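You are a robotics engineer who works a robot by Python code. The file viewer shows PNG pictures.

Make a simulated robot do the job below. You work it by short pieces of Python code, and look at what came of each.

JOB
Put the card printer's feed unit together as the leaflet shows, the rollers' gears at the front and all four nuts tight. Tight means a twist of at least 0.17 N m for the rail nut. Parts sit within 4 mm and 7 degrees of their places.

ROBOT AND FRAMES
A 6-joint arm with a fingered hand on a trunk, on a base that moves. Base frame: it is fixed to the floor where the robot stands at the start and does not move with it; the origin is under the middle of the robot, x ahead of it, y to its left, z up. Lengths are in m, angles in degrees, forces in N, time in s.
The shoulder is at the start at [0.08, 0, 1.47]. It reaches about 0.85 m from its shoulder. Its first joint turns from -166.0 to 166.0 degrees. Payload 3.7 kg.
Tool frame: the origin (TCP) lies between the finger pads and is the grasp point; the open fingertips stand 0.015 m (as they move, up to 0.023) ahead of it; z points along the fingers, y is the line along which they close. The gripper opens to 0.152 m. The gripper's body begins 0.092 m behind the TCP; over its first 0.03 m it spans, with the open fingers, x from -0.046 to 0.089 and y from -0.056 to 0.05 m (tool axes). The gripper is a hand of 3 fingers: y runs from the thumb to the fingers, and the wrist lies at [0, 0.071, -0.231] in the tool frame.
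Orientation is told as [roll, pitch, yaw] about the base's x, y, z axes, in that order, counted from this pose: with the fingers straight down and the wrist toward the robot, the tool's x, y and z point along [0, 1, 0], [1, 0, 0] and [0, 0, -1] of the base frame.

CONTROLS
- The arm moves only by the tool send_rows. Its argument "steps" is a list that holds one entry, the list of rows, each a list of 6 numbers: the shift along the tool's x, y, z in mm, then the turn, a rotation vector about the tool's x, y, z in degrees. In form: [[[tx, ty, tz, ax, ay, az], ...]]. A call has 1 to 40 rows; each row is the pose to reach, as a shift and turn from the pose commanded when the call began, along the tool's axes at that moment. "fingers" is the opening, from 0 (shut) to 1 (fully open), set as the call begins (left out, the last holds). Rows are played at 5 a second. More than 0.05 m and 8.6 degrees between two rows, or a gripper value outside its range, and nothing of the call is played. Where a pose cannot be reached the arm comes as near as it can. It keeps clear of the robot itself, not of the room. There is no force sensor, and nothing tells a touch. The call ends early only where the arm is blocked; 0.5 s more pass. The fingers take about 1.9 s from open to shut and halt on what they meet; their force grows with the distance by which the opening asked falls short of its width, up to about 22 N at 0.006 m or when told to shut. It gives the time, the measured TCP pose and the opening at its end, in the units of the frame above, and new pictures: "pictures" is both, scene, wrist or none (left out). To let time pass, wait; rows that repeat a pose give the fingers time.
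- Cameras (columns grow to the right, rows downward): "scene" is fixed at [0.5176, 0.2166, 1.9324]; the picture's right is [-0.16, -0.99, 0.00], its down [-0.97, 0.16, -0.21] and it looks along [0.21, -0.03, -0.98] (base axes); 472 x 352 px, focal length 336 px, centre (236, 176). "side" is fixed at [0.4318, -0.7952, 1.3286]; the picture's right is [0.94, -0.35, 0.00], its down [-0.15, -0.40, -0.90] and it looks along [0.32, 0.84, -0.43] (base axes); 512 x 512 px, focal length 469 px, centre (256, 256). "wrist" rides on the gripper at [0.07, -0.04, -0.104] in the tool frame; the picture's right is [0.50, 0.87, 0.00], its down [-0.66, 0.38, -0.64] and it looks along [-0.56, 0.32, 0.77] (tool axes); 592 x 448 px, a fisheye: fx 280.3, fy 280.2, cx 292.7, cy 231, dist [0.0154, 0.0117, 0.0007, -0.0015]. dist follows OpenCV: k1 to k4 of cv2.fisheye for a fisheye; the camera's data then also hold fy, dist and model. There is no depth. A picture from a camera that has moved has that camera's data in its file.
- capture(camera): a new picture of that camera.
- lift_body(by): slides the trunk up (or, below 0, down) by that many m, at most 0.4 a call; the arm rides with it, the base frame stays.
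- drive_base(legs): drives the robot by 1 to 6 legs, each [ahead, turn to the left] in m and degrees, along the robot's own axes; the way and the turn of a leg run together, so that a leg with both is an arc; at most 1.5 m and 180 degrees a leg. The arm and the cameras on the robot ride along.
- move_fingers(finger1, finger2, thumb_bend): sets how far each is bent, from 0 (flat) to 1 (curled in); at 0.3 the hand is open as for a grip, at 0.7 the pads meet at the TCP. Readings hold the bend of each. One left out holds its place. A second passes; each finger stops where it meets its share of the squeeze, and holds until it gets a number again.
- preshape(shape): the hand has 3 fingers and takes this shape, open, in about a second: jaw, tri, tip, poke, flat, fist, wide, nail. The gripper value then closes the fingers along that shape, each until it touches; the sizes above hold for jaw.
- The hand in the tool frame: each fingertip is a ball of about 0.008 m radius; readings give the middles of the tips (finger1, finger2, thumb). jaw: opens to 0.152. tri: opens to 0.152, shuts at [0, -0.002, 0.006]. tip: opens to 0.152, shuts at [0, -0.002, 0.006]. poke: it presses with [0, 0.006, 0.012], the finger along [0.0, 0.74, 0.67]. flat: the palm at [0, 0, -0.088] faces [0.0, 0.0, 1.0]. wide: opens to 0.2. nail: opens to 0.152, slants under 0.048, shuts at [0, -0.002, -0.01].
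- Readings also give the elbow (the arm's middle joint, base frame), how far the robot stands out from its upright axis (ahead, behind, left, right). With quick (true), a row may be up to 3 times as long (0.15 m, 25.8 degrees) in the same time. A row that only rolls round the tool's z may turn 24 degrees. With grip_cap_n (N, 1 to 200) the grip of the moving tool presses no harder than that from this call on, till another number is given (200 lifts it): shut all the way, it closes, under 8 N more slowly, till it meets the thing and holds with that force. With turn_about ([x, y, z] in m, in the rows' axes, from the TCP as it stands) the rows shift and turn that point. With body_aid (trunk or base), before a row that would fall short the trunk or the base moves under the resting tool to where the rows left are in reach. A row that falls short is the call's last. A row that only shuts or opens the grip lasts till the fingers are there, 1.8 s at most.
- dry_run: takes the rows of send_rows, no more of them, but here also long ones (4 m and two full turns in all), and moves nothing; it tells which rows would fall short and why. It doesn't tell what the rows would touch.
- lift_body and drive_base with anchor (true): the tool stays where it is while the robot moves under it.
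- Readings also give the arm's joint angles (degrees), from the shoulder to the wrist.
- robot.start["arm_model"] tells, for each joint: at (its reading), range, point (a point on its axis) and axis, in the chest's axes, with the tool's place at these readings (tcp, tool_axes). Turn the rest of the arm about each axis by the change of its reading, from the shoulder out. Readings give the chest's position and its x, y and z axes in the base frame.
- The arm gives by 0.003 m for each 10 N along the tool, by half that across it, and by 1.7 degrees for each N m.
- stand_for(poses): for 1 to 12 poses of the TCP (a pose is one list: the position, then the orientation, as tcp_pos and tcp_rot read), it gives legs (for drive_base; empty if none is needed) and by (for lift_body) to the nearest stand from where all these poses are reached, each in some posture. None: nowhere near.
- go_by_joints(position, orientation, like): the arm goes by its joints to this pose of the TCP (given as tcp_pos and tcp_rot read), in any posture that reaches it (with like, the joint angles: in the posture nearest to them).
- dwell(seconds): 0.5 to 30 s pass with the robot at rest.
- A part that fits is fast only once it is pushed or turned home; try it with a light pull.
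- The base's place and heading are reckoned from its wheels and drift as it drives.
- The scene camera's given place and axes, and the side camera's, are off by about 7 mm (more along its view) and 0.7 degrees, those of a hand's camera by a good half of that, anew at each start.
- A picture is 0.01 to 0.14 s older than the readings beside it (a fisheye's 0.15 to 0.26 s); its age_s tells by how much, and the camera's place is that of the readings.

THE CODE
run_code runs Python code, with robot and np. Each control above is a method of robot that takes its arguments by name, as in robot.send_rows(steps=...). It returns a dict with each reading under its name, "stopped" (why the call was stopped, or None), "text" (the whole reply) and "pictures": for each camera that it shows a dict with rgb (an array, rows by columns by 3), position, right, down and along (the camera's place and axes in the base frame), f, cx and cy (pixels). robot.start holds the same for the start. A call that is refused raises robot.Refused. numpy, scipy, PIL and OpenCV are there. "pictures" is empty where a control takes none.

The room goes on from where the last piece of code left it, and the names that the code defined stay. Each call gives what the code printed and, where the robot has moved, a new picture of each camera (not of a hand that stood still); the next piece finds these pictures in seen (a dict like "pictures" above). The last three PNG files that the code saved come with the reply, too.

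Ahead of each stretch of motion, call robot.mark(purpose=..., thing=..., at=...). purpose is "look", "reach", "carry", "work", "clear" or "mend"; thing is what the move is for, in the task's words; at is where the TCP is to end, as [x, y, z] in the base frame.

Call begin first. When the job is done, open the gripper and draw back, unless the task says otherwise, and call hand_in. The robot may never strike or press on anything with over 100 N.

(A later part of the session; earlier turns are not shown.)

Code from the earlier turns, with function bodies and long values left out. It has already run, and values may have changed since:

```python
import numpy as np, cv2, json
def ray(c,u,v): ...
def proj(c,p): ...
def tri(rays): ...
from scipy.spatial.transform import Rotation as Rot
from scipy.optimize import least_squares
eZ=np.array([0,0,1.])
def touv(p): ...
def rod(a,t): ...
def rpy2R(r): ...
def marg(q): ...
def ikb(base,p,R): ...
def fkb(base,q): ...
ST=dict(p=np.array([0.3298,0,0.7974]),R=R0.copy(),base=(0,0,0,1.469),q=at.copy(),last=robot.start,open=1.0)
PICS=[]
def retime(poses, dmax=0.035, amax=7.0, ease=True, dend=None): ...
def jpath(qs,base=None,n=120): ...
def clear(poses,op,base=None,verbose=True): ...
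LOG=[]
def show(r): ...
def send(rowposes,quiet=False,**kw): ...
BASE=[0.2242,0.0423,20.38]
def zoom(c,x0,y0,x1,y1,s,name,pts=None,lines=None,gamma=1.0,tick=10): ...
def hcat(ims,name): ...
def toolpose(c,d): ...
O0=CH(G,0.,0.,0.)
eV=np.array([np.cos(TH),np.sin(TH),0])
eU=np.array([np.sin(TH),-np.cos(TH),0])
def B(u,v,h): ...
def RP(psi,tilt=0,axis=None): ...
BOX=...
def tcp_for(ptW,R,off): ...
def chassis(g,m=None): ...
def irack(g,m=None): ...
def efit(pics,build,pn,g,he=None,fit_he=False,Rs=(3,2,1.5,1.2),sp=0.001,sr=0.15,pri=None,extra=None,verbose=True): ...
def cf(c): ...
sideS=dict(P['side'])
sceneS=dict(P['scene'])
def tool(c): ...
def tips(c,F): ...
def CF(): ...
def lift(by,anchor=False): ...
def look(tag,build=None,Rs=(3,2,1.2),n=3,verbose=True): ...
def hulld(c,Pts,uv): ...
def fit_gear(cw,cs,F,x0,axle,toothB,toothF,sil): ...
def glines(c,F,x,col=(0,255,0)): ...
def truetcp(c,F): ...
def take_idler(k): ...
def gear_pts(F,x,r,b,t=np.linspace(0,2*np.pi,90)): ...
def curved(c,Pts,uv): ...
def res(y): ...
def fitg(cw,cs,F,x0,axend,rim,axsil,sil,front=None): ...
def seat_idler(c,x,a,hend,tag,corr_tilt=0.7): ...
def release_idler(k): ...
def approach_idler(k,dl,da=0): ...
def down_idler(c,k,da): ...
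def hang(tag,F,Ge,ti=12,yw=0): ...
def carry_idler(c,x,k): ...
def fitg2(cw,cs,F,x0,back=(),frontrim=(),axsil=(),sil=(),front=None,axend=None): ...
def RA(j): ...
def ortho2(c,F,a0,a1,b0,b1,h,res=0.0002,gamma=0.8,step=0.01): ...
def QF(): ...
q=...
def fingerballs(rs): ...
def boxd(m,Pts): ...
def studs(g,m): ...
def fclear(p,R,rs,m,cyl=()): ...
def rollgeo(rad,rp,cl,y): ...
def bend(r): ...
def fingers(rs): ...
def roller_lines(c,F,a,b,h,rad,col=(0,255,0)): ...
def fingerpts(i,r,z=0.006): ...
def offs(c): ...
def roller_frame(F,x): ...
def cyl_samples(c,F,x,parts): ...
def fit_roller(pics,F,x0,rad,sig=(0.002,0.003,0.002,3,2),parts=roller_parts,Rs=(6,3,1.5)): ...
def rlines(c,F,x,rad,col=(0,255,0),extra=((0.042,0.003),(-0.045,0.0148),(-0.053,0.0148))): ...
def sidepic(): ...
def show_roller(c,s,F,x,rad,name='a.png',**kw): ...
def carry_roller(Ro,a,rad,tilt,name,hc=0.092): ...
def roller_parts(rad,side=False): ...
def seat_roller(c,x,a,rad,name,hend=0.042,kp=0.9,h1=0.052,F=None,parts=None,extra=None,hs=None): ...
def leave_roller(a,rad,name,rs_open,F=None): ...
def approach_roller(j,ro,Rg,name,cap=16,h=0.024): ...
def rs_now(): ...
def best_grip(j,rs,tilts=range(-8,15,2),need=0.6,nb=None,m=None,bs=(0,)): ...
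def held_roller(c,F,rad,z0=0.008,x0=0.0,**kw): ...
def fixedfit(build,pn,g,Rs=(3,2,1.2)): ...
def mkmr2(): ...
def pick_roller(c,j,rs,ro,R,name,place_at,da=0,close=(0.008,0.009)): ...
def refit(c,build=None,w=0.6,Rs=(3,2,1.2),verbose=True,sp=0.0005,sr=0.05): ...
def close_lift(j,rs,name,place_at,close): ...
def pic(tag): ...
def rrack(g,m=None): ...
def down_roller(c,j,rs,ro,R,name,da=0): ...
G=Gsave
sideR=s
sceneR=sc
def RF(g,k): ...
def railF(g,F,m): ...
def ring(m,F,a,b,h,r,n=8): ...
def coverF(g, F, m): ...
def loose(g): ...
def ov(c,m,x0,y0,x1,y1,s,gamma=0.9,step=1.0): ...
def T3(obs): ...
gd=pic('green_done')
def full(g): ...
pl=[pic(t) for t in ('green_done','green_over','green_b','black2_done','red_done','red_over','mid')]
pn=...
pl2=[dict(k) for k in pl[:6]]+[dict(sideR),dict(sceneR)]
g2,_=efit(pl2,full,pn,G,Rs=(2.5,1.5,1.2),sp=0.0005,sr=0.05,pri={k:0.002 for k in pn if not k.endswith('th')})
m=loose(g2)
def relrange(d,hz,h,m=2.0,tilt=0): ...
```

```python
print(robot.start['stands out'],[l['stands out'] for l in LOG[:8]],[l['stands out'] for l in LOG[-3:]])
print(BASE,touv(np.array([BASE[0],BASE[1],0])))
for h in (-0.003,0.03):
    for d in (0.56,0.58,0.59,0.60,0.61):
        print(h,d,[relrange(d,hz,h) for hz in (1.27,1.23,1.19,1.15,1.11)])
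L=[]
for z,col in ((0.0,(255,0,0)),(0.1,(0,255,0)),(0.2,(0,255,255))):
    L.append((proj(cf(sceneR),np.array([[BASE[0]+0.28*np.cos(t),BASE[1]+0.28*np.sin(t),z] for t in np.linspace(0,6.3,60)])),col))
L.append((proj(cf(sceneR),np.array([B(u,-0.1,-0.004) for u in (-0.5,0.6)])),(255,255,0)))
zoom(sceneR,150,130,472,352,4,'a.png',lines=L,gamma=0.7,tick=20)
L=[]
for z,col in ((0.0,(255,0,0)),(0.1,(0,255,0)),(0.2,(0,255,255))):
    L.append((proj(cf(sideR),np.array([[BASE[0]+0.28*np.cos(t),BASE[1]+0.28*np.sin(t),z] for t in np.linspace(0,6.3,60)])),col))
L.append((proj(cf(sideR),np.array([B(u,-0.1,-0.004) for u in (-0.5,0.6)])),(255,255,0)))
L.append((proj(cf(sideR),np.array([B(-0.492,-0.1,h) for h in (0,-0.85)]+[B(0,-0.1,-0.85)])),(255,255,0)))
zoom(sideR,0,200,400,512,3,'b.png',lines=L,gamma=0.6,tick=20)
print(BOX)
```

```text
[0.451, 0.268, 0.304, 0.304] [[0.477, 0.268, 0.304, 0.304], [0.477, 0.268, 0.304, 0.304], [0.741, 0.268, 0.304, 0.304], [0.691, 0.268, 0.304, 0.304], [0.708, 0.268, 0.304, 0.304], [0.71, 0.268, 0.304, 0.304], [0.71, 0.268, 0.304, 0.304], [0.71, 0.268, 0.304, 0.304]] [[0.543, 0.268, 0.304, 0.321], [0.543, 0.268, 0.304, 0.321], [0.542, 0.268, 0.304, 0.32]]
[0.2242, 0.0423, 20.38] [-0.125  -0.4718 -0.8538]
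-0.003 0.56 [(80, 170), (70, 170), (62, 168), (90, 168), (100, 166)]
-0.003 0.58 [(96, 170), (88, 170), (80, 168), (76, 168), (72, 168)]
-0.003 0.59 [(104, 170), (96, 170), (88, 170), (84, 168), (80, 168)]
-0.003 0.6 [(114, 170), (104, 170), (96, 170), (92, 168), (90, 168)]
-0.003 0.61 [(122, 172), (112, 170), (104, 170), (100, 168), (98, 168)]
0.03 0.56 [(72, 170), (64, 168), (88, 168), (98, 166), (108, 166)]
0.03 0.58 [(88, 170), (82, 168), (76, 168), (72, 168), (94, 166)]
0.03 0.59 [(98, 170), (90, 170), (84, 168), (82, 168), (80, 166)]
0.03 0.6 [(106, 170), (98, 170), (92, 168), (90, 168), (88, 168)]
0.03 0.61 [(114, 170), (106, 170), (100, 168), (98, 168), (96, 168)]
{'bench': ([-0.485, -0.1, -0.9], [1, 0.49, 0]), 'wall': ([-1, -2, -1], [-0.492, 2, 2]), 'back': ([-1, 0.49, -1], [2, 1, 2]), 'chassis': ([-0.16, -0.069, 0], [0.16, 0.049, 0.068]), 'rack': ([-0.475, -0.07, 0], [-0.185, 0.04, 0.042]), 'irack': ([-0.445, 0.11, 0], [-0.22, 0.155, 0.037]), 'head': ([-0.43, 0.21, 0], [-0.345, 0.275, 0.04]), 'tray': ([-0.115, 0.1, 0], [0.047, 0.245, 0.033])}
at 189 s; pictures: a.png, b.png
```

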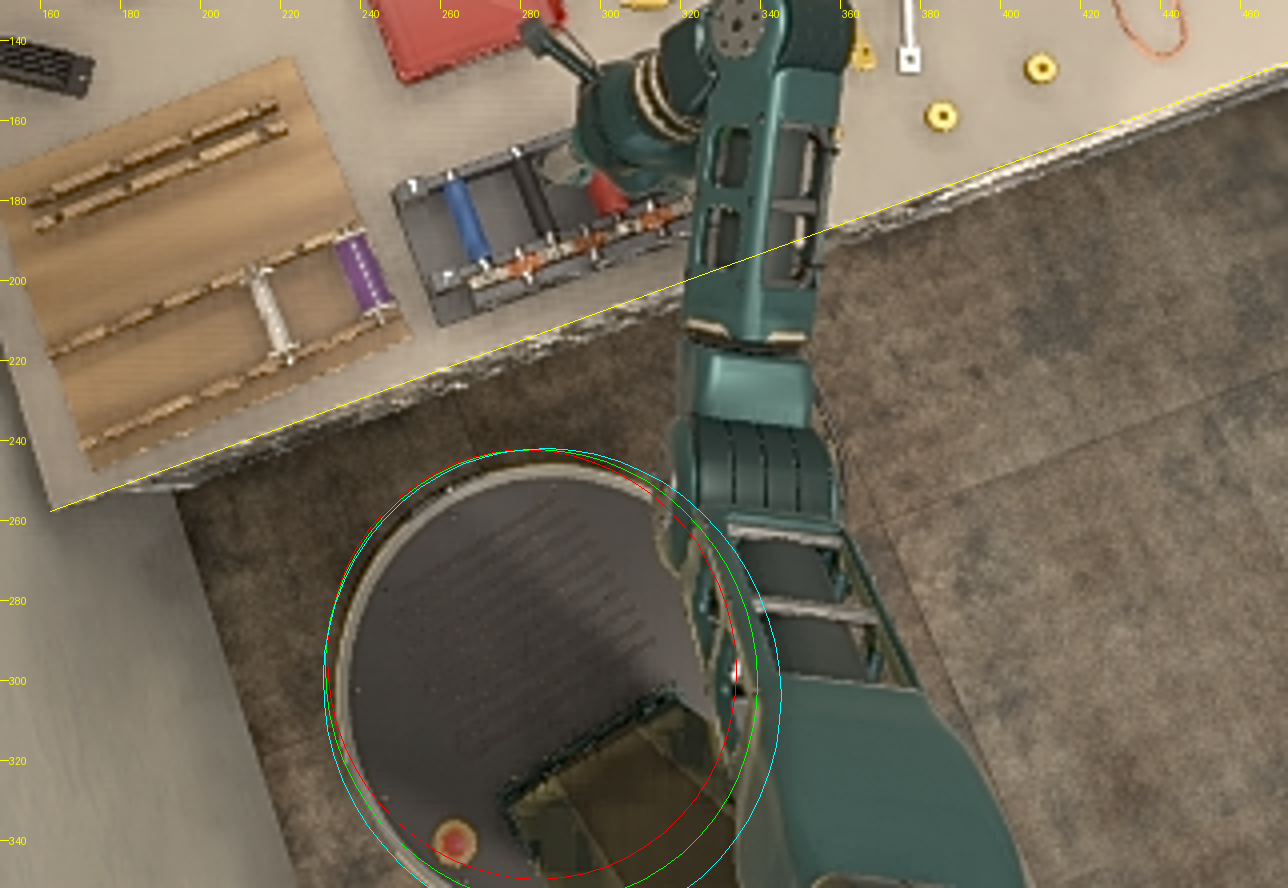

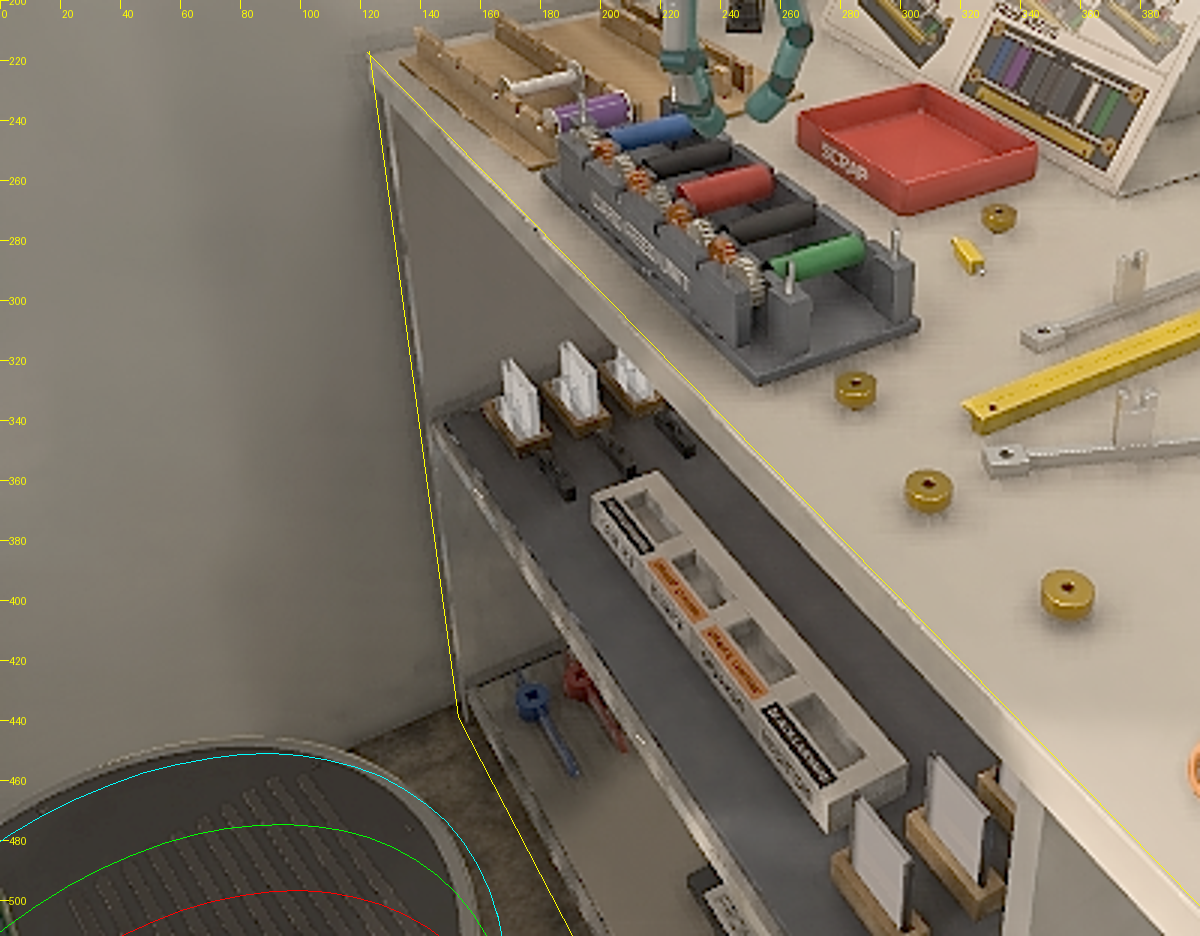

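```python
def simlegs(legs,b=None,n=12):
    x,y,t=b or BASE;out=[]
    for L,a in legs:
        for i in range(n):
            da=a/n;tm=np.radians(t+da/2);x+=L/n*np.cos(tm);y+=L/n*np.sin(tm);t+=da;out.append((x,y,t))
    return out
def shoulder(b): return touv(np.array([b[0]+0.08*np.cos(np.radians(b[2])),b[1]+0.08*np.sin(np.radians(b[2])),O0[2]]))
legs=[[0,-95.5],[0.1625,0],[0.0902,73]]
bs=simlegs(legs);print(touv(np.array([*bs[-1][:2],O0[2]])),shoulder(bs[-1]),bs[-1])
qs=np.array([ikb((*b_,1.473),ST['p'],ST['R']) for b_ in bs]);print(qs[::3].round(0))
bB=bs[-1]
for nm,p,psi in (('r1',B(0.2035,0.274,-0.003),89.6),('r1up',B(0.2035,0.274,0.03),89.6),('r2',B(0.343,0.143,-0.003),66.7),('back',B(-0.0215,0.034,0.052),180),('backup',B(-0.0215,0.034,0.085),180),('front',B(0,-0.042,0.055),180),('frontup',B(0,-0.042,0.085),180)):
    print(nm,[(hz,None if (q:=ikb((*bB,hz),p,RP(psi))) is None else (round(marg(q)),round(q[3]))) for hz in (1.15,1.19,1.23,1.27,1.31,1.35,1.39,1.43)])
hcat([zoom(pic('nail_016'),100,100,480,330,2.3,None,tick=50),zoom(pic('idl2_lift'),100,100,480,330,2.3,None,tick=50)],'a.png')
```

```text
[ 0.1    -0.4018  0.    ] [ 0.1166 -0.3236  0.    ] (np.float64(0.33176280064194597), np.float64(-0.1673425487039297), -2.12)
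[[  28.   23.    0.   82.   33. -116.   77.]
 [  -1.   22.    0.   84.   34. -114.   81.]
 [ -29.   23.    0.   82.   34. -111.   84.]
 [ -56.   27.    0.   75.   34. -107.   85.]
 [ -75.   30.    0.   69.   33. -103.   86.]
 [ -80.   29.    0.   72.   34. -102.   91.]
 [ -85.   28.    0.   74.   34. -100.   96.]
 [ -90.   27.    0.   75.   33.  -97.  100.]
 [ -88.   26.    0.   77.   33.  -96.  104.]
 [ -72.   21.    0.   86.   32.  -97.  108.]
 [ -55.   15.    0.   94.   32.  -99.  111.]
 [ -37.   10.    0.  102.   33. -101.  112.]]
r1 [(1.15, (19, 28)), (1.19, None), (1.23, None), (1.27, None), (1.31, None), (1.35, None), (1.39, None), (1.43, None)]
r1up [(1.15, (15, 32)), (1.19, (20, 27)), (1.23, None), (1.27, None), (1.31, None), (1.35, None), (1.39, None), (1.43, None)]
r2 [(1.15, (-4, 74)), (1.19, (0, 72)), (1.23, (5, 68)), (1.27, (10, 62)), (1.31, (16, 55)), (1.35, (23, 44)), (1.39, (21, 23)), (1.43, None)]
back [(1.15, (-13, 132)), (1.19, (-5, 131)), (1.23, (3, 129)), (1.27, (8, 126)), (1.31, (11, 121)), (1.35, (13, 116)), (1.39, (15, 110)), (1.43, (18, 103))]
backup [(1.15, (-18, 132)), (1.19, (-11, 132)), (1.23, (-4, 131)), (1.27, (4, 128)), (1.31, (8, 125)), (1.35, (11, 121)), (1.39, (13, 115)), (1.43, (16, 109))]
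front [(1.15, (-25, 149)), (1.19, (-16, 148)), (1.23, (-6, 145)), (1.27, (4, 142)), (1.31, (10, 137)), (1.35, (15, 131)), (1.39, (18, 125)), (1.43, (21, 118))]
frontup [(1.15, (-31, 149)), (1.19, (-23, 149)), (1.23, (-14, 147)), (1.27, (-4, 145)), (1.31, (6, 141)), (1.35, (11, 136)), (1.39, (15, 130)), (1.43, (18, 123))]
at 189 s; pictures: a.png
```

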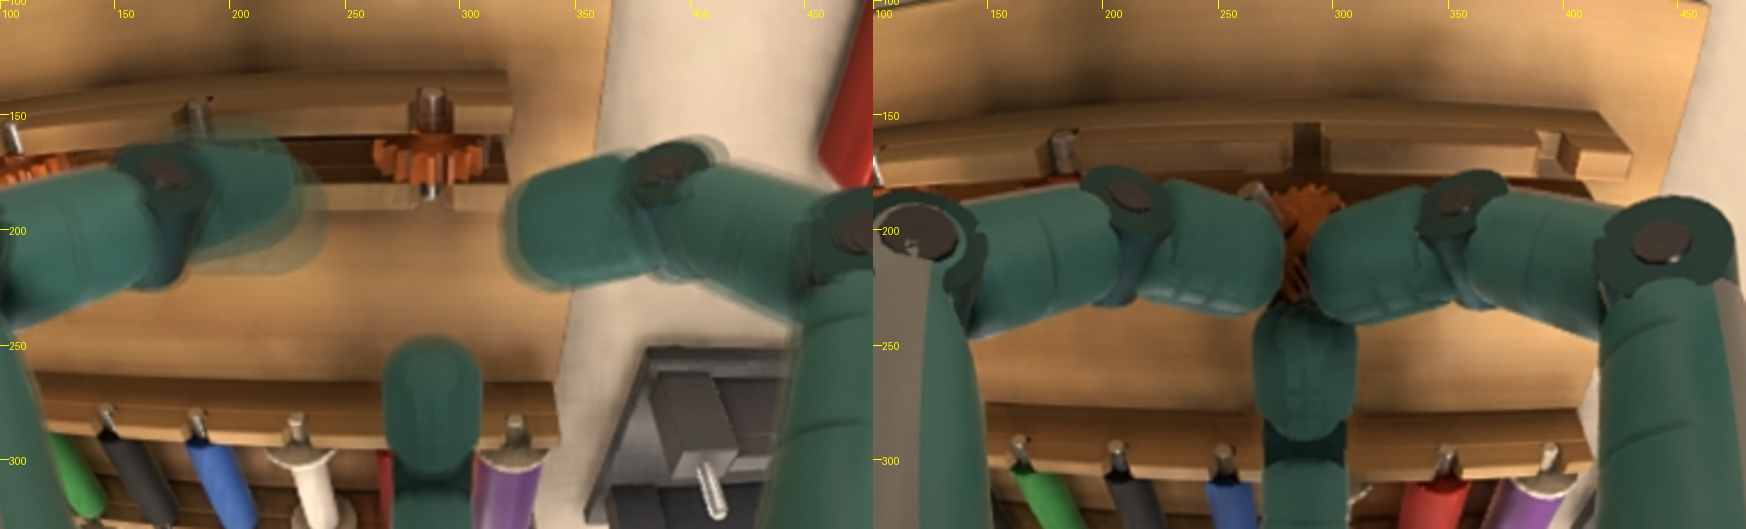

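```python
legs=[[0,-95.5],[0.1588,0],[0.1069,77]]
bs=simlegs(legs);print(touv(np.array([*bs[-1][:2],O0[2]])),shoulder(bs[-1]),bs[-1])
robot.mark(purpose='reach',thing='back rail',at=B(0.2035,0.274,-0.003).tolist())
pre=pic('red_done');p_true0,R_true0=tool(pre)
r=robot.drive_base(legs=legs,anchor=True)
print(r['text']);print(ST['p'])
```

```text
[ 0.1051 -0.3898  0.    ] [ 0.1162 -0.3106  0.    ] (np.float64(0.3445071697805058), np.float64(-0.17028059262644332), 1.8799999999999937)
time_s: 217.6
tcp_pos: [0.7187, -0.0122, 0.9683]
tcp_rot: [0.3, -6.7, -80.9]
opening: 0.0347
shape: fingers
bend: [0.64, 0.64, 0.55]
fingertips: [[0.0166, 0.0097, 0.0068], [-0.0165, 0.0099, 0.0058], [0.0, -0.0368, 0.0063]]
joint angles: [-20.2, 4.3, 0.0, 108.8, 33.2, -102.4, 112.6]
elbow: [0.4846, -0.1491, 1.1355]
trunk travel left (down, up): [-0.833, 0.007]
robot x, y, heading: [0.3522, -0.1767, 1.3]
stands out: [0.458, 0.268, 0.304, 0.304]
chest position: [0.3525, -0.1727, 1.4733]
chest axes: [[0.9997, 0.0226, -0.0001], [-0.0226, 0.9997, 0.0001], [0.0001, -0.0001, 1.0]]
[ 0.7104 -0.0105  0.9683]
at 218 s; pictures: scene, wrist, side
```

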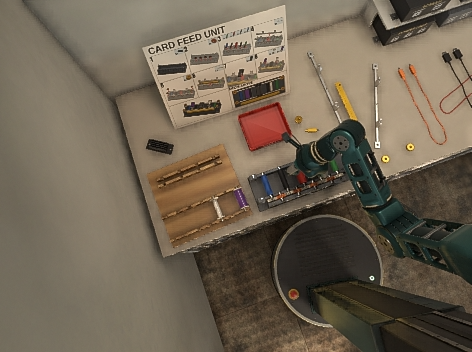

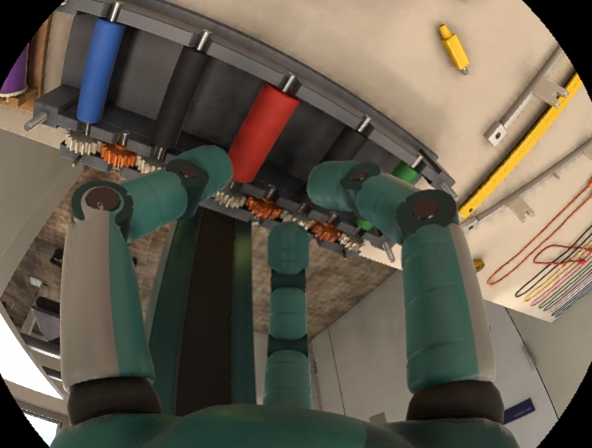

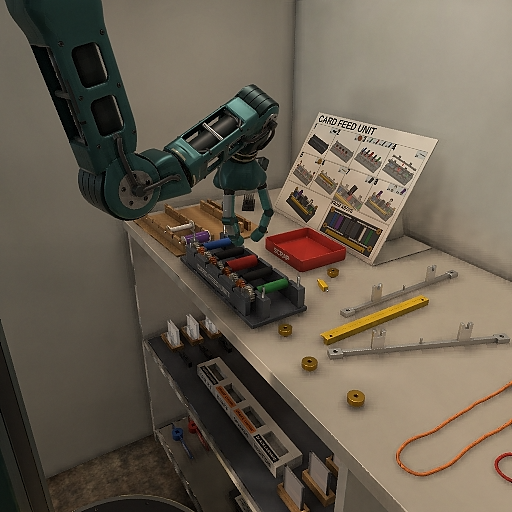

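```python
ODO=[np.eye(3),np.zeros(3)]
def w_(p): return ODO[0]@np.array(p)+ODO[1]
def snap(tag,cam='wrist'):
    r=robot.capture(camera=cam);c=dict(r['pictures'][cam]);c.update(tag=tag,cam=cam,cp=ST['p'].copy(),cR=ST['R'].copy(),read={k:v for k,v in r.items() if k!='pictures'},last={k:v for k,v in ST['last'].items() if k!='pictures'},base=ST['base'])
    if cam=='wrist':
        c['position']=w_(c['position'])
        for k in ('right','down','along'): c[k]=ODO[0]@np.array(c[k])
    PICS.append(c);return c
def upd(r):
    if 'raw_pos' not in r:
        r['raw_pos']=r['tcp_pos'];r['raw_rot']=r['tcp_rot'];r['tcp_pos']=w_(r['tcp_pos']).tolist()
        r['tcp_rot']=[r['tcp_rot'][0],r['tcp_rot'][1],r['tcp_rot'][2]+np.degrees(np.arctan2(ODO[0][1,0],ODO[0][0,0]))]
    ST['last']=r;ST['q']=np.array(r['joint angles'])
    ST['base']=(BASE[0],BASE[1],BASE[2],r['chest position'][2]);LOG.append({k:v for k,v in r.items() if k!='pictures'}|dict(cp=ST['p'].copy(),cR=ST['R'].copy()))
rD=r
def register(tag,r,pg,Rg,build,Rs=(6,4,2.5,1.5,1.2)):
    # pg,Rg: guess of the true tool pose
    ODO[0]=np.eye(3);ODO[1]=np.zeros(3);ST['last']=r
    c=snap(tag);c['rgb']=np.mean([c['rgb']]+[robot.capture(camera='wrist')['pictures']['wrist']['rgb'] for i in range(3)],0).round().astype(np.uint8)
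    p,R=toolpose(c,np.zeros(6));c['d0']=np.r_[pg-p,np.degrees(Rot.from_matrix(Rg@R.T).as_rotvec())];c['d']=c['d0'].copy()
    efit([c],build,[],G,Rs=Rs,sp=0.002,sr=0.3);pt_,Rt=tool(c)
    print('true',(touv(pt_)*1000).round(1),'vs guess',((pt_-pg)*1000).round(1),np.degrees(Rot.from_matrix(Rt@Rg.T).as_rotvec()).round(2),'d',c['d'])
    return c,p,R,pt_,Rt
cR_,p_o,R_o,p_t,R_t=register('standB',rD,p_true0,R_true0,full)
ov(cR_,full(G),0,0,592,300,2.6).save('a.png')
print('fk',fkb((0.3522,-0.1767,1.3,1.4733),np.array(rD['joint angles']))[0],p_o,rD['tcp_pos'])
print('old fk check',[ (fkb((*BASE,l['chest position'][2]),np.array(l['joint angles']))[0]-l['cp']).round(4) for l in LOG[-5:]])
```

```text
standB n 1261 mad 0.37 d [-6.4 -0.3  0.8] [ 0.07 -0.19  0.56]
true [ 13.4  -0.4 114.8] vs guess [ 1.1 -3.2  1.2] [ 0.38  0.15 -0.23] d [-0.0064 -0.0003  0.0008  0.075  -0.1851  0.5605]
fk [ 0.7201 -0.0165  0.9689] [ 0.7189 -0.0129  0.9678] [0.7187, -0.0122, 0.9683]
old fk check [array([ 0.0011,  0.0007, -0.0006]), array([ 0.001 ,  0.0017, -0.0001]), array([0.0012, 0.0011, 0.0003]), array([0.0006, 0.0012, 0.    ]), array([ 0.0008,  0.0001, -0.0001])]
at 218 s; pictures: a.png
```

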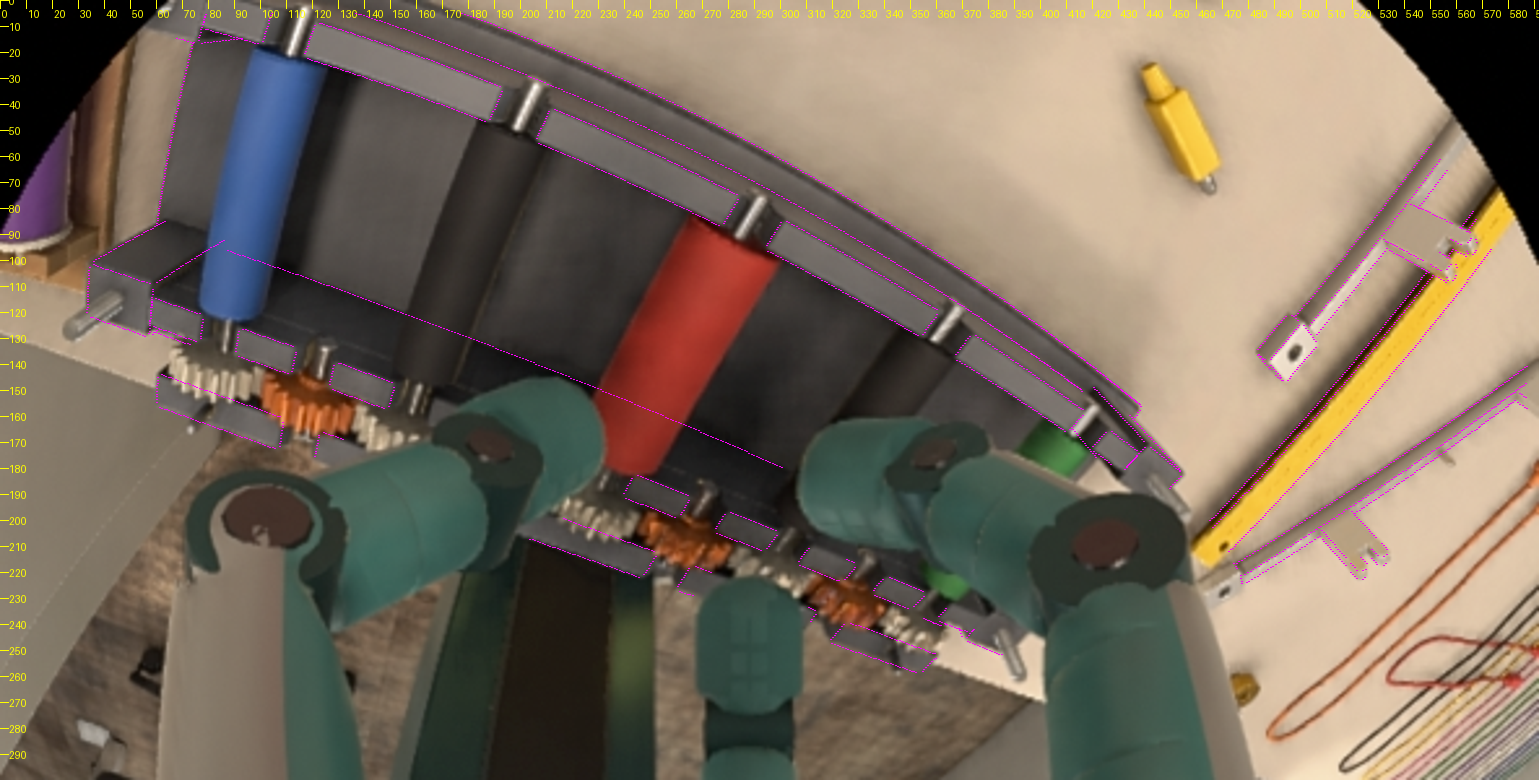

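```python
def setodo(r,p_o,R_o,p_t,R_t,Rcmd=None):
    dy=Rot.from_matrix(R_t@R_o.T).as_rotvec()[2];Rz=rod(eZ,dy);ODO[0]=Rz;t=p_t-Rz@p_o;t[2]=0;ODO[1]=t
    hd=r['robot x, y, heading'][2]+np.degrees(dy);pf=fkb((0,0,hd,r['chest position'][2]),np.array(r['joint angles']))[0]
    b1=(p_t+np.array([0.001,0.001,0])-pf)[:2];b2=w_(r['chest position'])[:2];b3=w_([*r['robot x, y, heading'][:2],0])[:2];print(b1,b2,b3,hd)
    BASE[:]=[*(0.5*b1+0.25*b2+0.25*b3),hd]
    Rc=ST['R'] if Rcmd is None else Rcmd
    print('rot true-cmd',np.degrees(Rot.from_matrix(R_t@Rc.T).as_rotvec()).round(2),'read-cmd',np.degrees(Rot.from_matrix(Rz@R_o@Rc.T).as_rotvec()).round(2))
    ST['R']=rod(eZ,Rot.from_matrix(R_t@Rc.T).as_rotvec()[2])@Rc;ST['p']=np.r_[p_t[:2],ST['p'][2]]
    upd(r);show(r);print('shoulder',shoulder(BASE))
print(type(BASE));BASE=list(BASE)
setodo(rD,p_o,R_o,p_t,R_t)
BOX['chassis']=([-0.16,-0.069,0],[0.16,0.049,0.068]);BOX['rail2']=([0.28,0,0],[0.41,0.29,0.04]);BOX['boxes']=([0.42,0.33,0],[1,0.49,0.2])
F1=RF(G,'r1')
for hz in (1.15,1.19,1.21,1.23):
    for h in (-0.003,0.025):
        q=ikb((*BASE,hz),B(0.2035,0.274,h),RP(89.6));print(hz,h,None if q is None else q.round(0))
```

```text
<class 'list'>
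[ 0.3471 -0.1761] [ 0.3476 -0.1766] [ 0.3474 -0.1806] 1.8604948058049817
rot true-cmd [ 0.38  0.02 -0.18] read-cmd [ 0.31  0.2  -0.18]
t 217.6 stop None err [-0.2  0.7  0. ] rot 0.4 open 0.0347 bend [0.64, 0.64, 0.55] q [-20.2, 4.3, 0.0, 108.8, 33.2, -102.4, 112.6] hz 1.4733
shoulder [ 0.1236 -0.309   0.    ]
1.15 -0.003 [  -7.   65.    0.   43.  -41. -103. -102.]
1.15 0.025 [  -7.   67.    0.   45.  -42. -106. -104.]
1.19 -0.003 [ -7.  63.   0.  38. -40. -98. -97.]
1.19 0.025 [  -7.   64.    0.   42.  -41. -102. -101.]
1.21 -0.003 [ -7.  63.   0.  34. -40. -95. -95.]
1.21 0.025 [ -7.  63.   0.  39. -41. -99. -98.]
1.23 -0.003 [ -7.  63.   0.  28. -40. -91. -91.]
1.23 0.025 [ -7.  63.   0.  36. -40. -96. -96.]
at 218 s; pictures: none, as the robot has not moved
```

```python
F1=RF(G,'r1');AG1=0.0215
R1=RP(G['r1th']);oN=np.array([0,-0.0035,0.0])
pick1=tcp_for(F1(AG1,0,0.0012),R1,oN);print(touv(pick1))
hzP=1.21;hz0=ST['base'][3]
qe=ikb((*BASE,hzP),pick1+0.035*eZ,R1);q0=ikb(ST['base'],ST['p'],ST['R']);print(q0,qe)
qm=(q0+qe)/2;qm[5]=-100
path=jpath([q0,qm,qe]);rows=retime(path,0.04,8.0);print(len(rows))
qs=clear(rows,0.2)
for p,R in rows[::3]: print((touv(p)*1000).round(0),round(np.degrees(np.arccos(-R[2,2])),1))
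clear([(pick1+0.035*eZ,R1)],0.2,base=(*BASE,hzP));clear([(pick1,R1)],0.2,base=(*BASE,hzP))
```

```text
[ 0.2038  0.2741 -0.0033]
[ -20.5558    4.0914    0.      108.9744   32.8221 -102.2314  112.7108] [ -7.0802  63.4617   0.      40.0642 -40.7329 -99.9736 -99.2061]
27
clear {'chassis': 0.028, 'leaf': 0.056}
qmin [ -20.    5.    0.   40.  -41. -102.  -99.] qmax [  -7.   63.    0.  108.   31. -100.  108.] nan 0 maxstep 8.6
[ 19.  16. 114.] 9.0
[ 48. 107. 124.] 24.3
[ 69. 186. 148.] 37.6
[ 81. 249. 175.] 46.1
[ 90. 293. 199.] 48.8
[100. 317. 218.] 45.2
[118. 323. 233.] 36.2
[147. 311. 252.] 22.8
[187. 286. 281.] 6.3
clear {'bench': 0.017, 'rail2': 0.034}
qmin [  -7.   63.    0.   40.  -41. -100.  -99.] qmax [  -7.   63.    0.   40.  -41. -100.  -99.] nan 0 maxstep 0
clear {'bench': -0.009, 'rail2': 0.02}
qmin [ -7.  63.   0.  34. -40. -95. -95.] qmax [ -7.  63.   0.  34. -40. -95. -95.] nan 0 maxstep 0
at 218 s; pictures: none, as the robot has not moved
```

```python
def swing(p0,R0_,p1,R1_,psi0,psi1,n=13,base=None,bulge=0.0,mq=3.0,ps=None):
    # straight TCP line; yaw from psi0 to psi1; least outward tilt that keeps q6 in range
    base=base or ST['base'];sh=shoulder(base);qs=[ikb(base,p0,R0_)]
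    for t in np.linspace(0,1,n)[1:-1]:
        p=p0+(p1-p0)*t+bulge*np.sin(np.pi*t)*eZ if ps is None else ps(t);rad=(touv(p)-sh)[:2];rad/=np.linalg.norm(rad);axis=rad[1]*eU-rad[0]*eV
        for ti in np.arange(0,70,1.0):
            q=ikb(base,p,rod(axis,np.radians(ti))@RP(psi0+(psi1-psi0)*t))
            if q is not None and marg(q)>mq and q[3]>24: break
        qs.append(q)
    qs.append(ikb(base,p1,R1_));qs=np.array(qs)
    for k in range(2): qs[1:-1]=0.25*qs[:-2]+0.5*qs[1:-1]+0.25*qs[2:]
    return jpath(qs,base)
pe=pick1+(0.035+hz0-hzP)*eZ
path=swing(ST['p'],ST['R'],pe,R1,-90,G['r1th']);rows=retime(path,0.04,8.0);print(len(rows))
qs=clear(rows,0.2)
for (p,R),q in list(zip(rows,qs))[::3]: print((touv(p)*1000).round(0),round(np.degrees(np.arccos(-R[2,2])),1),q.round(0))
```

```text
29
clear {'chassis': 0.032}
qmin [ -19.    2.    0.   40.  -41. -112.  -99.] qmax [  -7.   63.    0.  119.   39. -100.  108.] nan 0 maxstep 9.4
[ 18.   5. 117.] 6.1 [ -19.    4.    0.  109.   35. -104.  108.]
[ 44.  39. 133.] 15.8 [ -11.    4.    0.  111.   39. -110.   81.]
[ 61.  67. 153.] 31.5 [  -7.    2.    0.  115.   36. -112.   55.]
[ 80.  96. 175.] 44.0 [  -7.    2.    0.  118.   24. -111.   31.]
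[101. 128. 196.] 51.3 [  -9.    5.    0.  118.    8. -111.    9.]
[124. 162. 218.] 52.9 [ -11.   10.    0.  115.  -10. -111.  -12.]
[146. 198. 238.] 47.7 [ -12.   19.    0.  107.  -26. -112.  -36.]
[162. 238. 245.] 33.6 [ -11.   33.    0.   89.  -36. -111.  -59.]
[179. 265. 261.] 15.7 [  -9.   49.    0.   64.  -40. -108.  -79.]
[200. 274. 290.] 1.6 [  -7.   62.    0.   43.  -41. -101.  -97.]
at 218 s; pictures: none, as the robot has not moved
```

```python
def torows(rowposes): return [np.r_[ST['R'].T@(p-ST['p'])*1000,np.degrees(Rot.from_matrix(ST['R'].T@R).as_rotvec())].round(4).tolist() for p,R in rowposes]
d=robot.dry_run(steps=[torows(rows)]);print(d['text'][:400])
robot.mark(purpose='reach',thing='back rail',at=pick1.tolist())
r=send(rows,fingers=0.2,grip_cap_n=8)
print(r['shape'],r['fingertips'])
c=look('r1_high',full,Rs=(4,3,2,1.2));ov(c,full(G),0,0,592,448,2.4).save('a.png')
```

```text
every row is in reach
fingertips at the last pose, as now bent (base frame): [[1.003, -0.15, 1.14], [1.037, -0.145, 1.141], [1.027, -0.194, 1.141]]
t 223.8 stop None err [ 1.1 -1.7 -1.3] rot 0.56 open 0.0296 bend [0.68, 0.68, 0.54] q [-6.7, 64.6, 0.0, 37.6, -40.2, -99.1, -98.4] hz 1.4733
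nail [[0.02, 0.0127, -0.01], [-0.0203, 0.0119, -0.0099], [-0.0001, -0.0222, -0.0097]]
r1_high true-cmd uvh [ 2.7 -0.5 -1.5] [-0.33  0.35 -0.12]
at 224 s; pictures: scene, wrist, side, a.png
```

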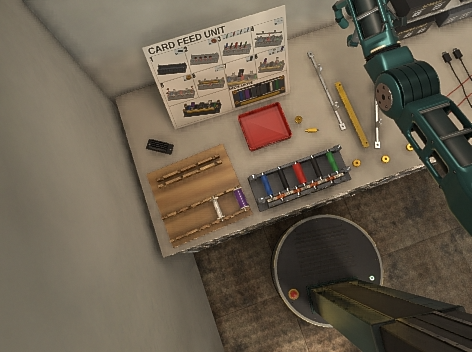

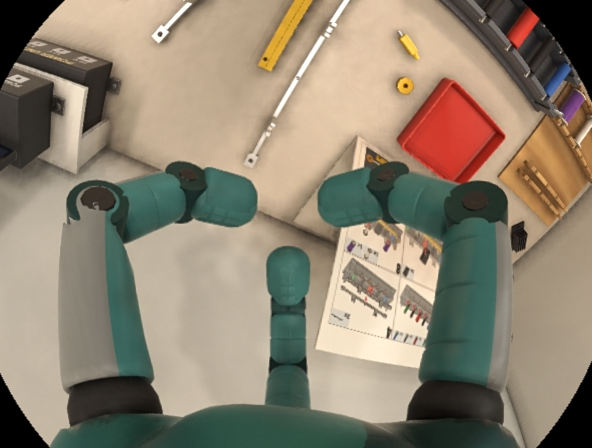

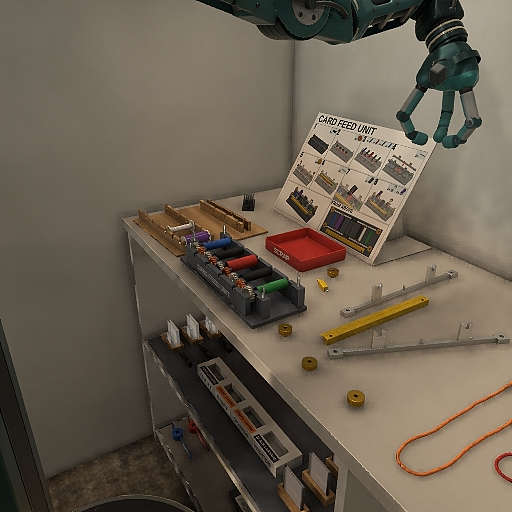

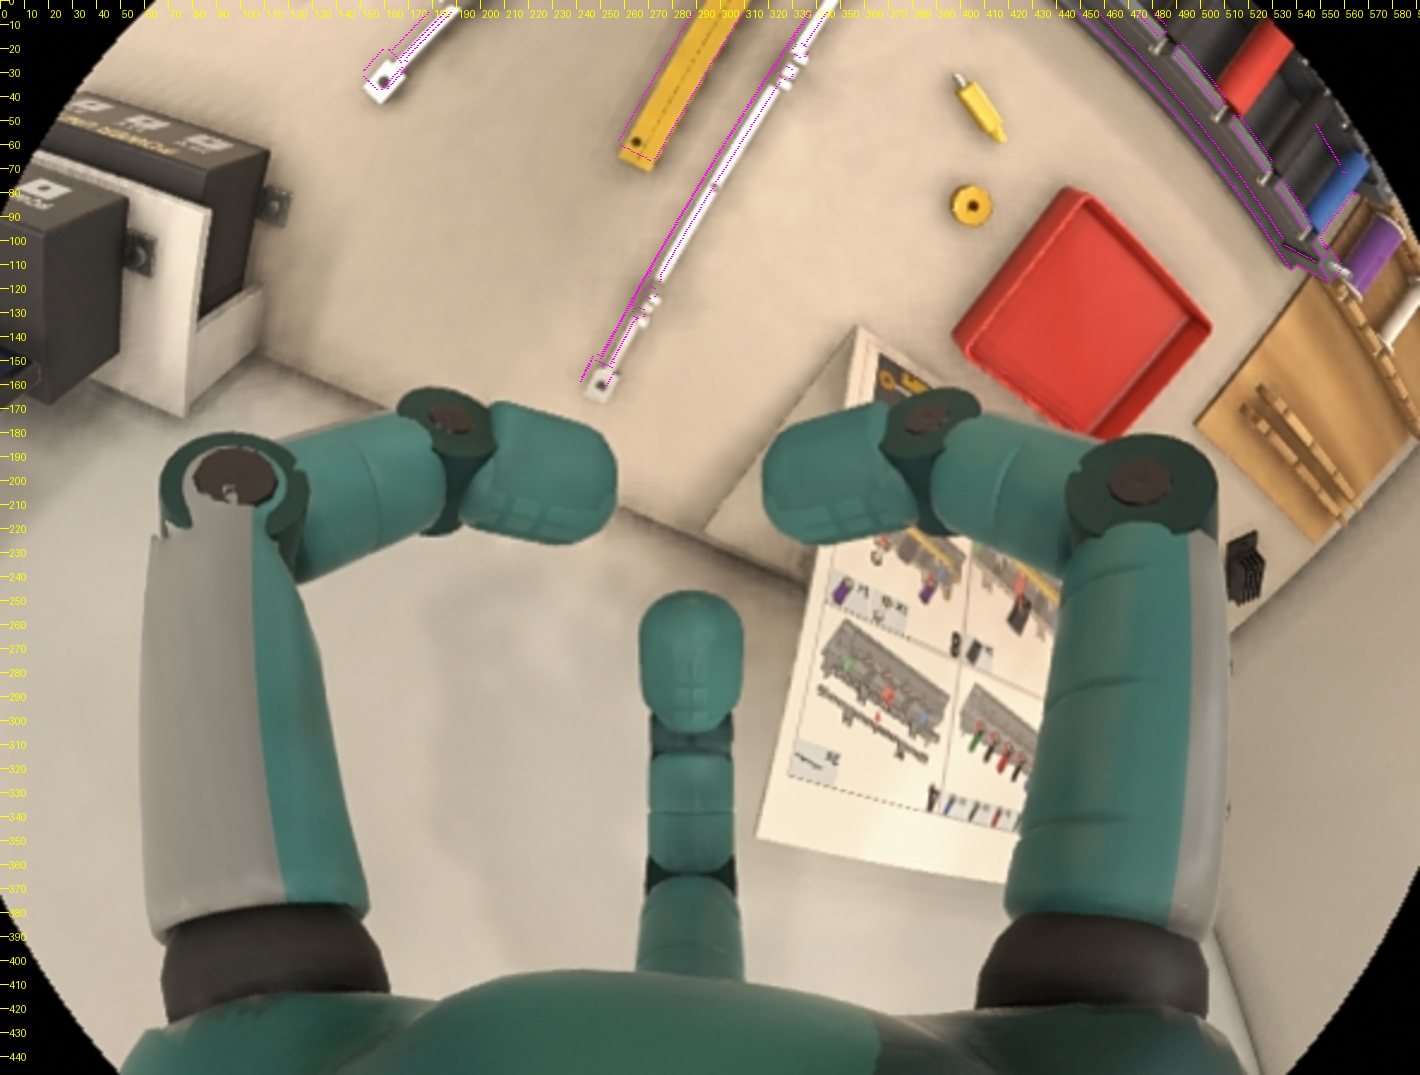

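```python
F1=RF(G,'r1');F2=RF(G,'r2');FC=RF(G,'cv_')
Pw=np.array([F1(G['Lh'],0,G['rH']),F2(G['Lh'],0,G['rH']),FC(0.112,0,G['ch']),F1(0,0,G['rH']+0.008)]);uv=np.array([(250.5,160.5),(159.8,34.3),(265.2,59.2),(297.7,77.3)])
c0=dict(c);c0['d']=np.zeros(6);print((proj(cf(c0),Pw)-uv).round(1))
def rs_(d):
    c0['d']=d*np.r_[[1e-3]*3,[1]*3];return np.r_[(proj(cf(c0),Pw[:3])-uv[:3]).ravel()/0.5,d[:3]/[4,4,1.5],d[3:]/[0.2,0.2,0.6]]
d=least_squares(rs_,np.zeros(6)).x;print(d);c0['d']=d*np.r_[[1e-3]*3,[1]*3];c0['d0']=np.zeros(6)
efit([c0],lambda g:rrack(g,irack(g,full(g))),[],G,Rs=(2.5,2,1.2),sp=0.005,sr=0.5)
p,R=tool(c0);print('true-cmd',(np.array([eU,eV,eZ])@(p-c0['cp'])*1000).round(1),np.degrees(np.array([eU,eV,eZ])@Rot.from_matrix(R@c0['cR'].T).as_rotvec()).round(2))
ov(c0,rrack(G,irack(G,full(G))),100,0,592,260,3.2).save('a.png')
```

```text
[[-1.  -4.4]
 [-0.1 -6.9]
 [ 0.3 -5.4]
 [ 0.4 -4.7]]
[-5.3656 -4.0011  0.4331 -0.0562  0.0573 -0.669 ]
r1_high n 629 mad 0.22 d [-3.  -4.4  1. ] [-0.14  0.45 -0.49]
true-cmd [ 6.4 -2.3 -1.3] [-0.67  0.24 -0.7 ]
at 224 s; pictures: a.png
```

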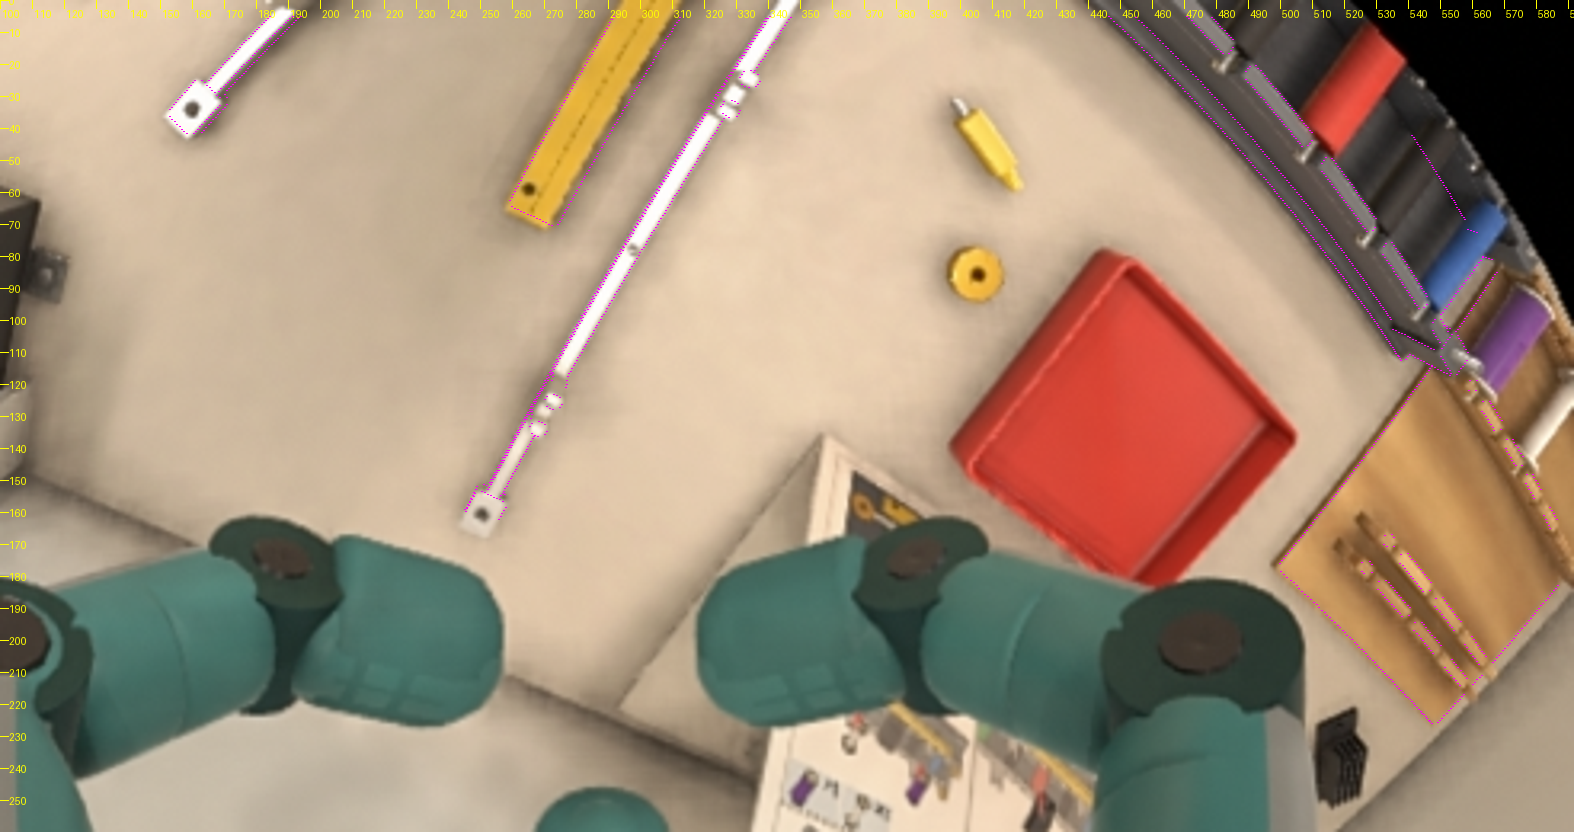

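```python
OFF=[np.zeros(3),np.zeros(3)]
def setoff(c):
    p,R=tool(c);OFF[0]=p-c['cp'];OFF[1]=Rot.from_matrix(R@c['cR'].T).as_rotvec()
def refit2(c,build,pn=(),Rs=(4,2.5,1.5,1.2),sp=0.0015,sr=0.15,off=None,upd_=True,pri=None,extra_pics=()):
    off=off or OFF;p,R=toolpose(c,np.zeros(6));pg=c['cp']+off[0];Rg=Rot.from_rotvec(off[1]).as_matrix()@c['cR']
    c['d0']=np.r_[pg-p,np.degrees(Rot.from_matrix(Rg@R.T).as_rotvec())];c['d']=c['d0'].copy()
    fx=list(extra_pics)
    def ex(gg,dd,h): return np.concatenate([np.zeros(1)]+[(dd[i+1]-k['d0'])/np.r_[[1e-5]*3,[1e-3]*3] for i,k in enumerate(fx)])
    g2,_=efit([c]+fx,build,list(pn),G,Rs=Rs,sp=sp,sr=sr,pri=pri,extra=ex)
    p,R=tool(c);U=np.array([eU,eV,eZ])
    print(c['tag'],'true-cmd uvh',(U@(p-c['cp'])*1000).round(1),np.degrees(U@Rot.from_matrix(R@c['cR'].T).as_rotvec()).round(2))
    if pn: print({k:round(float(g2[k])*(1 if k.endswith('th') else 1000),2) for k in pn})
    if upd_: setoff(c)
    return g2
def wpic(tag,n=3):
    c=snap(tag);c['rgb']=np.mean([c['rgb']]+[robot.capture(camera='wrist')['pictures']['wrist']['rgb'] for i in range(n-1)],0).round().astype(np.uint8);return c
def look2(tag,build,**kw):
    c=wpic(tag);c['g']=refit2(c,build,**kw);return c
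setoff(c0);PICS.append(c0)
r=lift(hzP-hz0)
c=look2('r1_low',full);ov(c,full(G),0,0,592,448,2.4).save('a.png');print(tips(c,F1))
```

```text
t 227.7 stop None err [ 0.3 -2.6  0. ] rot 0.48 open 0.0296 bend [0.68, 0.68, 0.54] q [-6.8, 64.1, 0.0, 38.4, -40.2, -99.0, -98.9] hz 1.2112
r1_low n 367 mad 0.35 d [-1.  -6.1  1.1] [-0.55  0.68 -0.38]
r1_low true-cmd uvh [ 7.4 -1.4 -0.3] [-0.9  -0.12 -0.18]
[[  0.4   8.9  46.2]
 [ 40.7   7.9  45.4]
 [ 20.4 -26.1  45.6]]
at 228 s; pictures: scene, wrist, side, a.png
```

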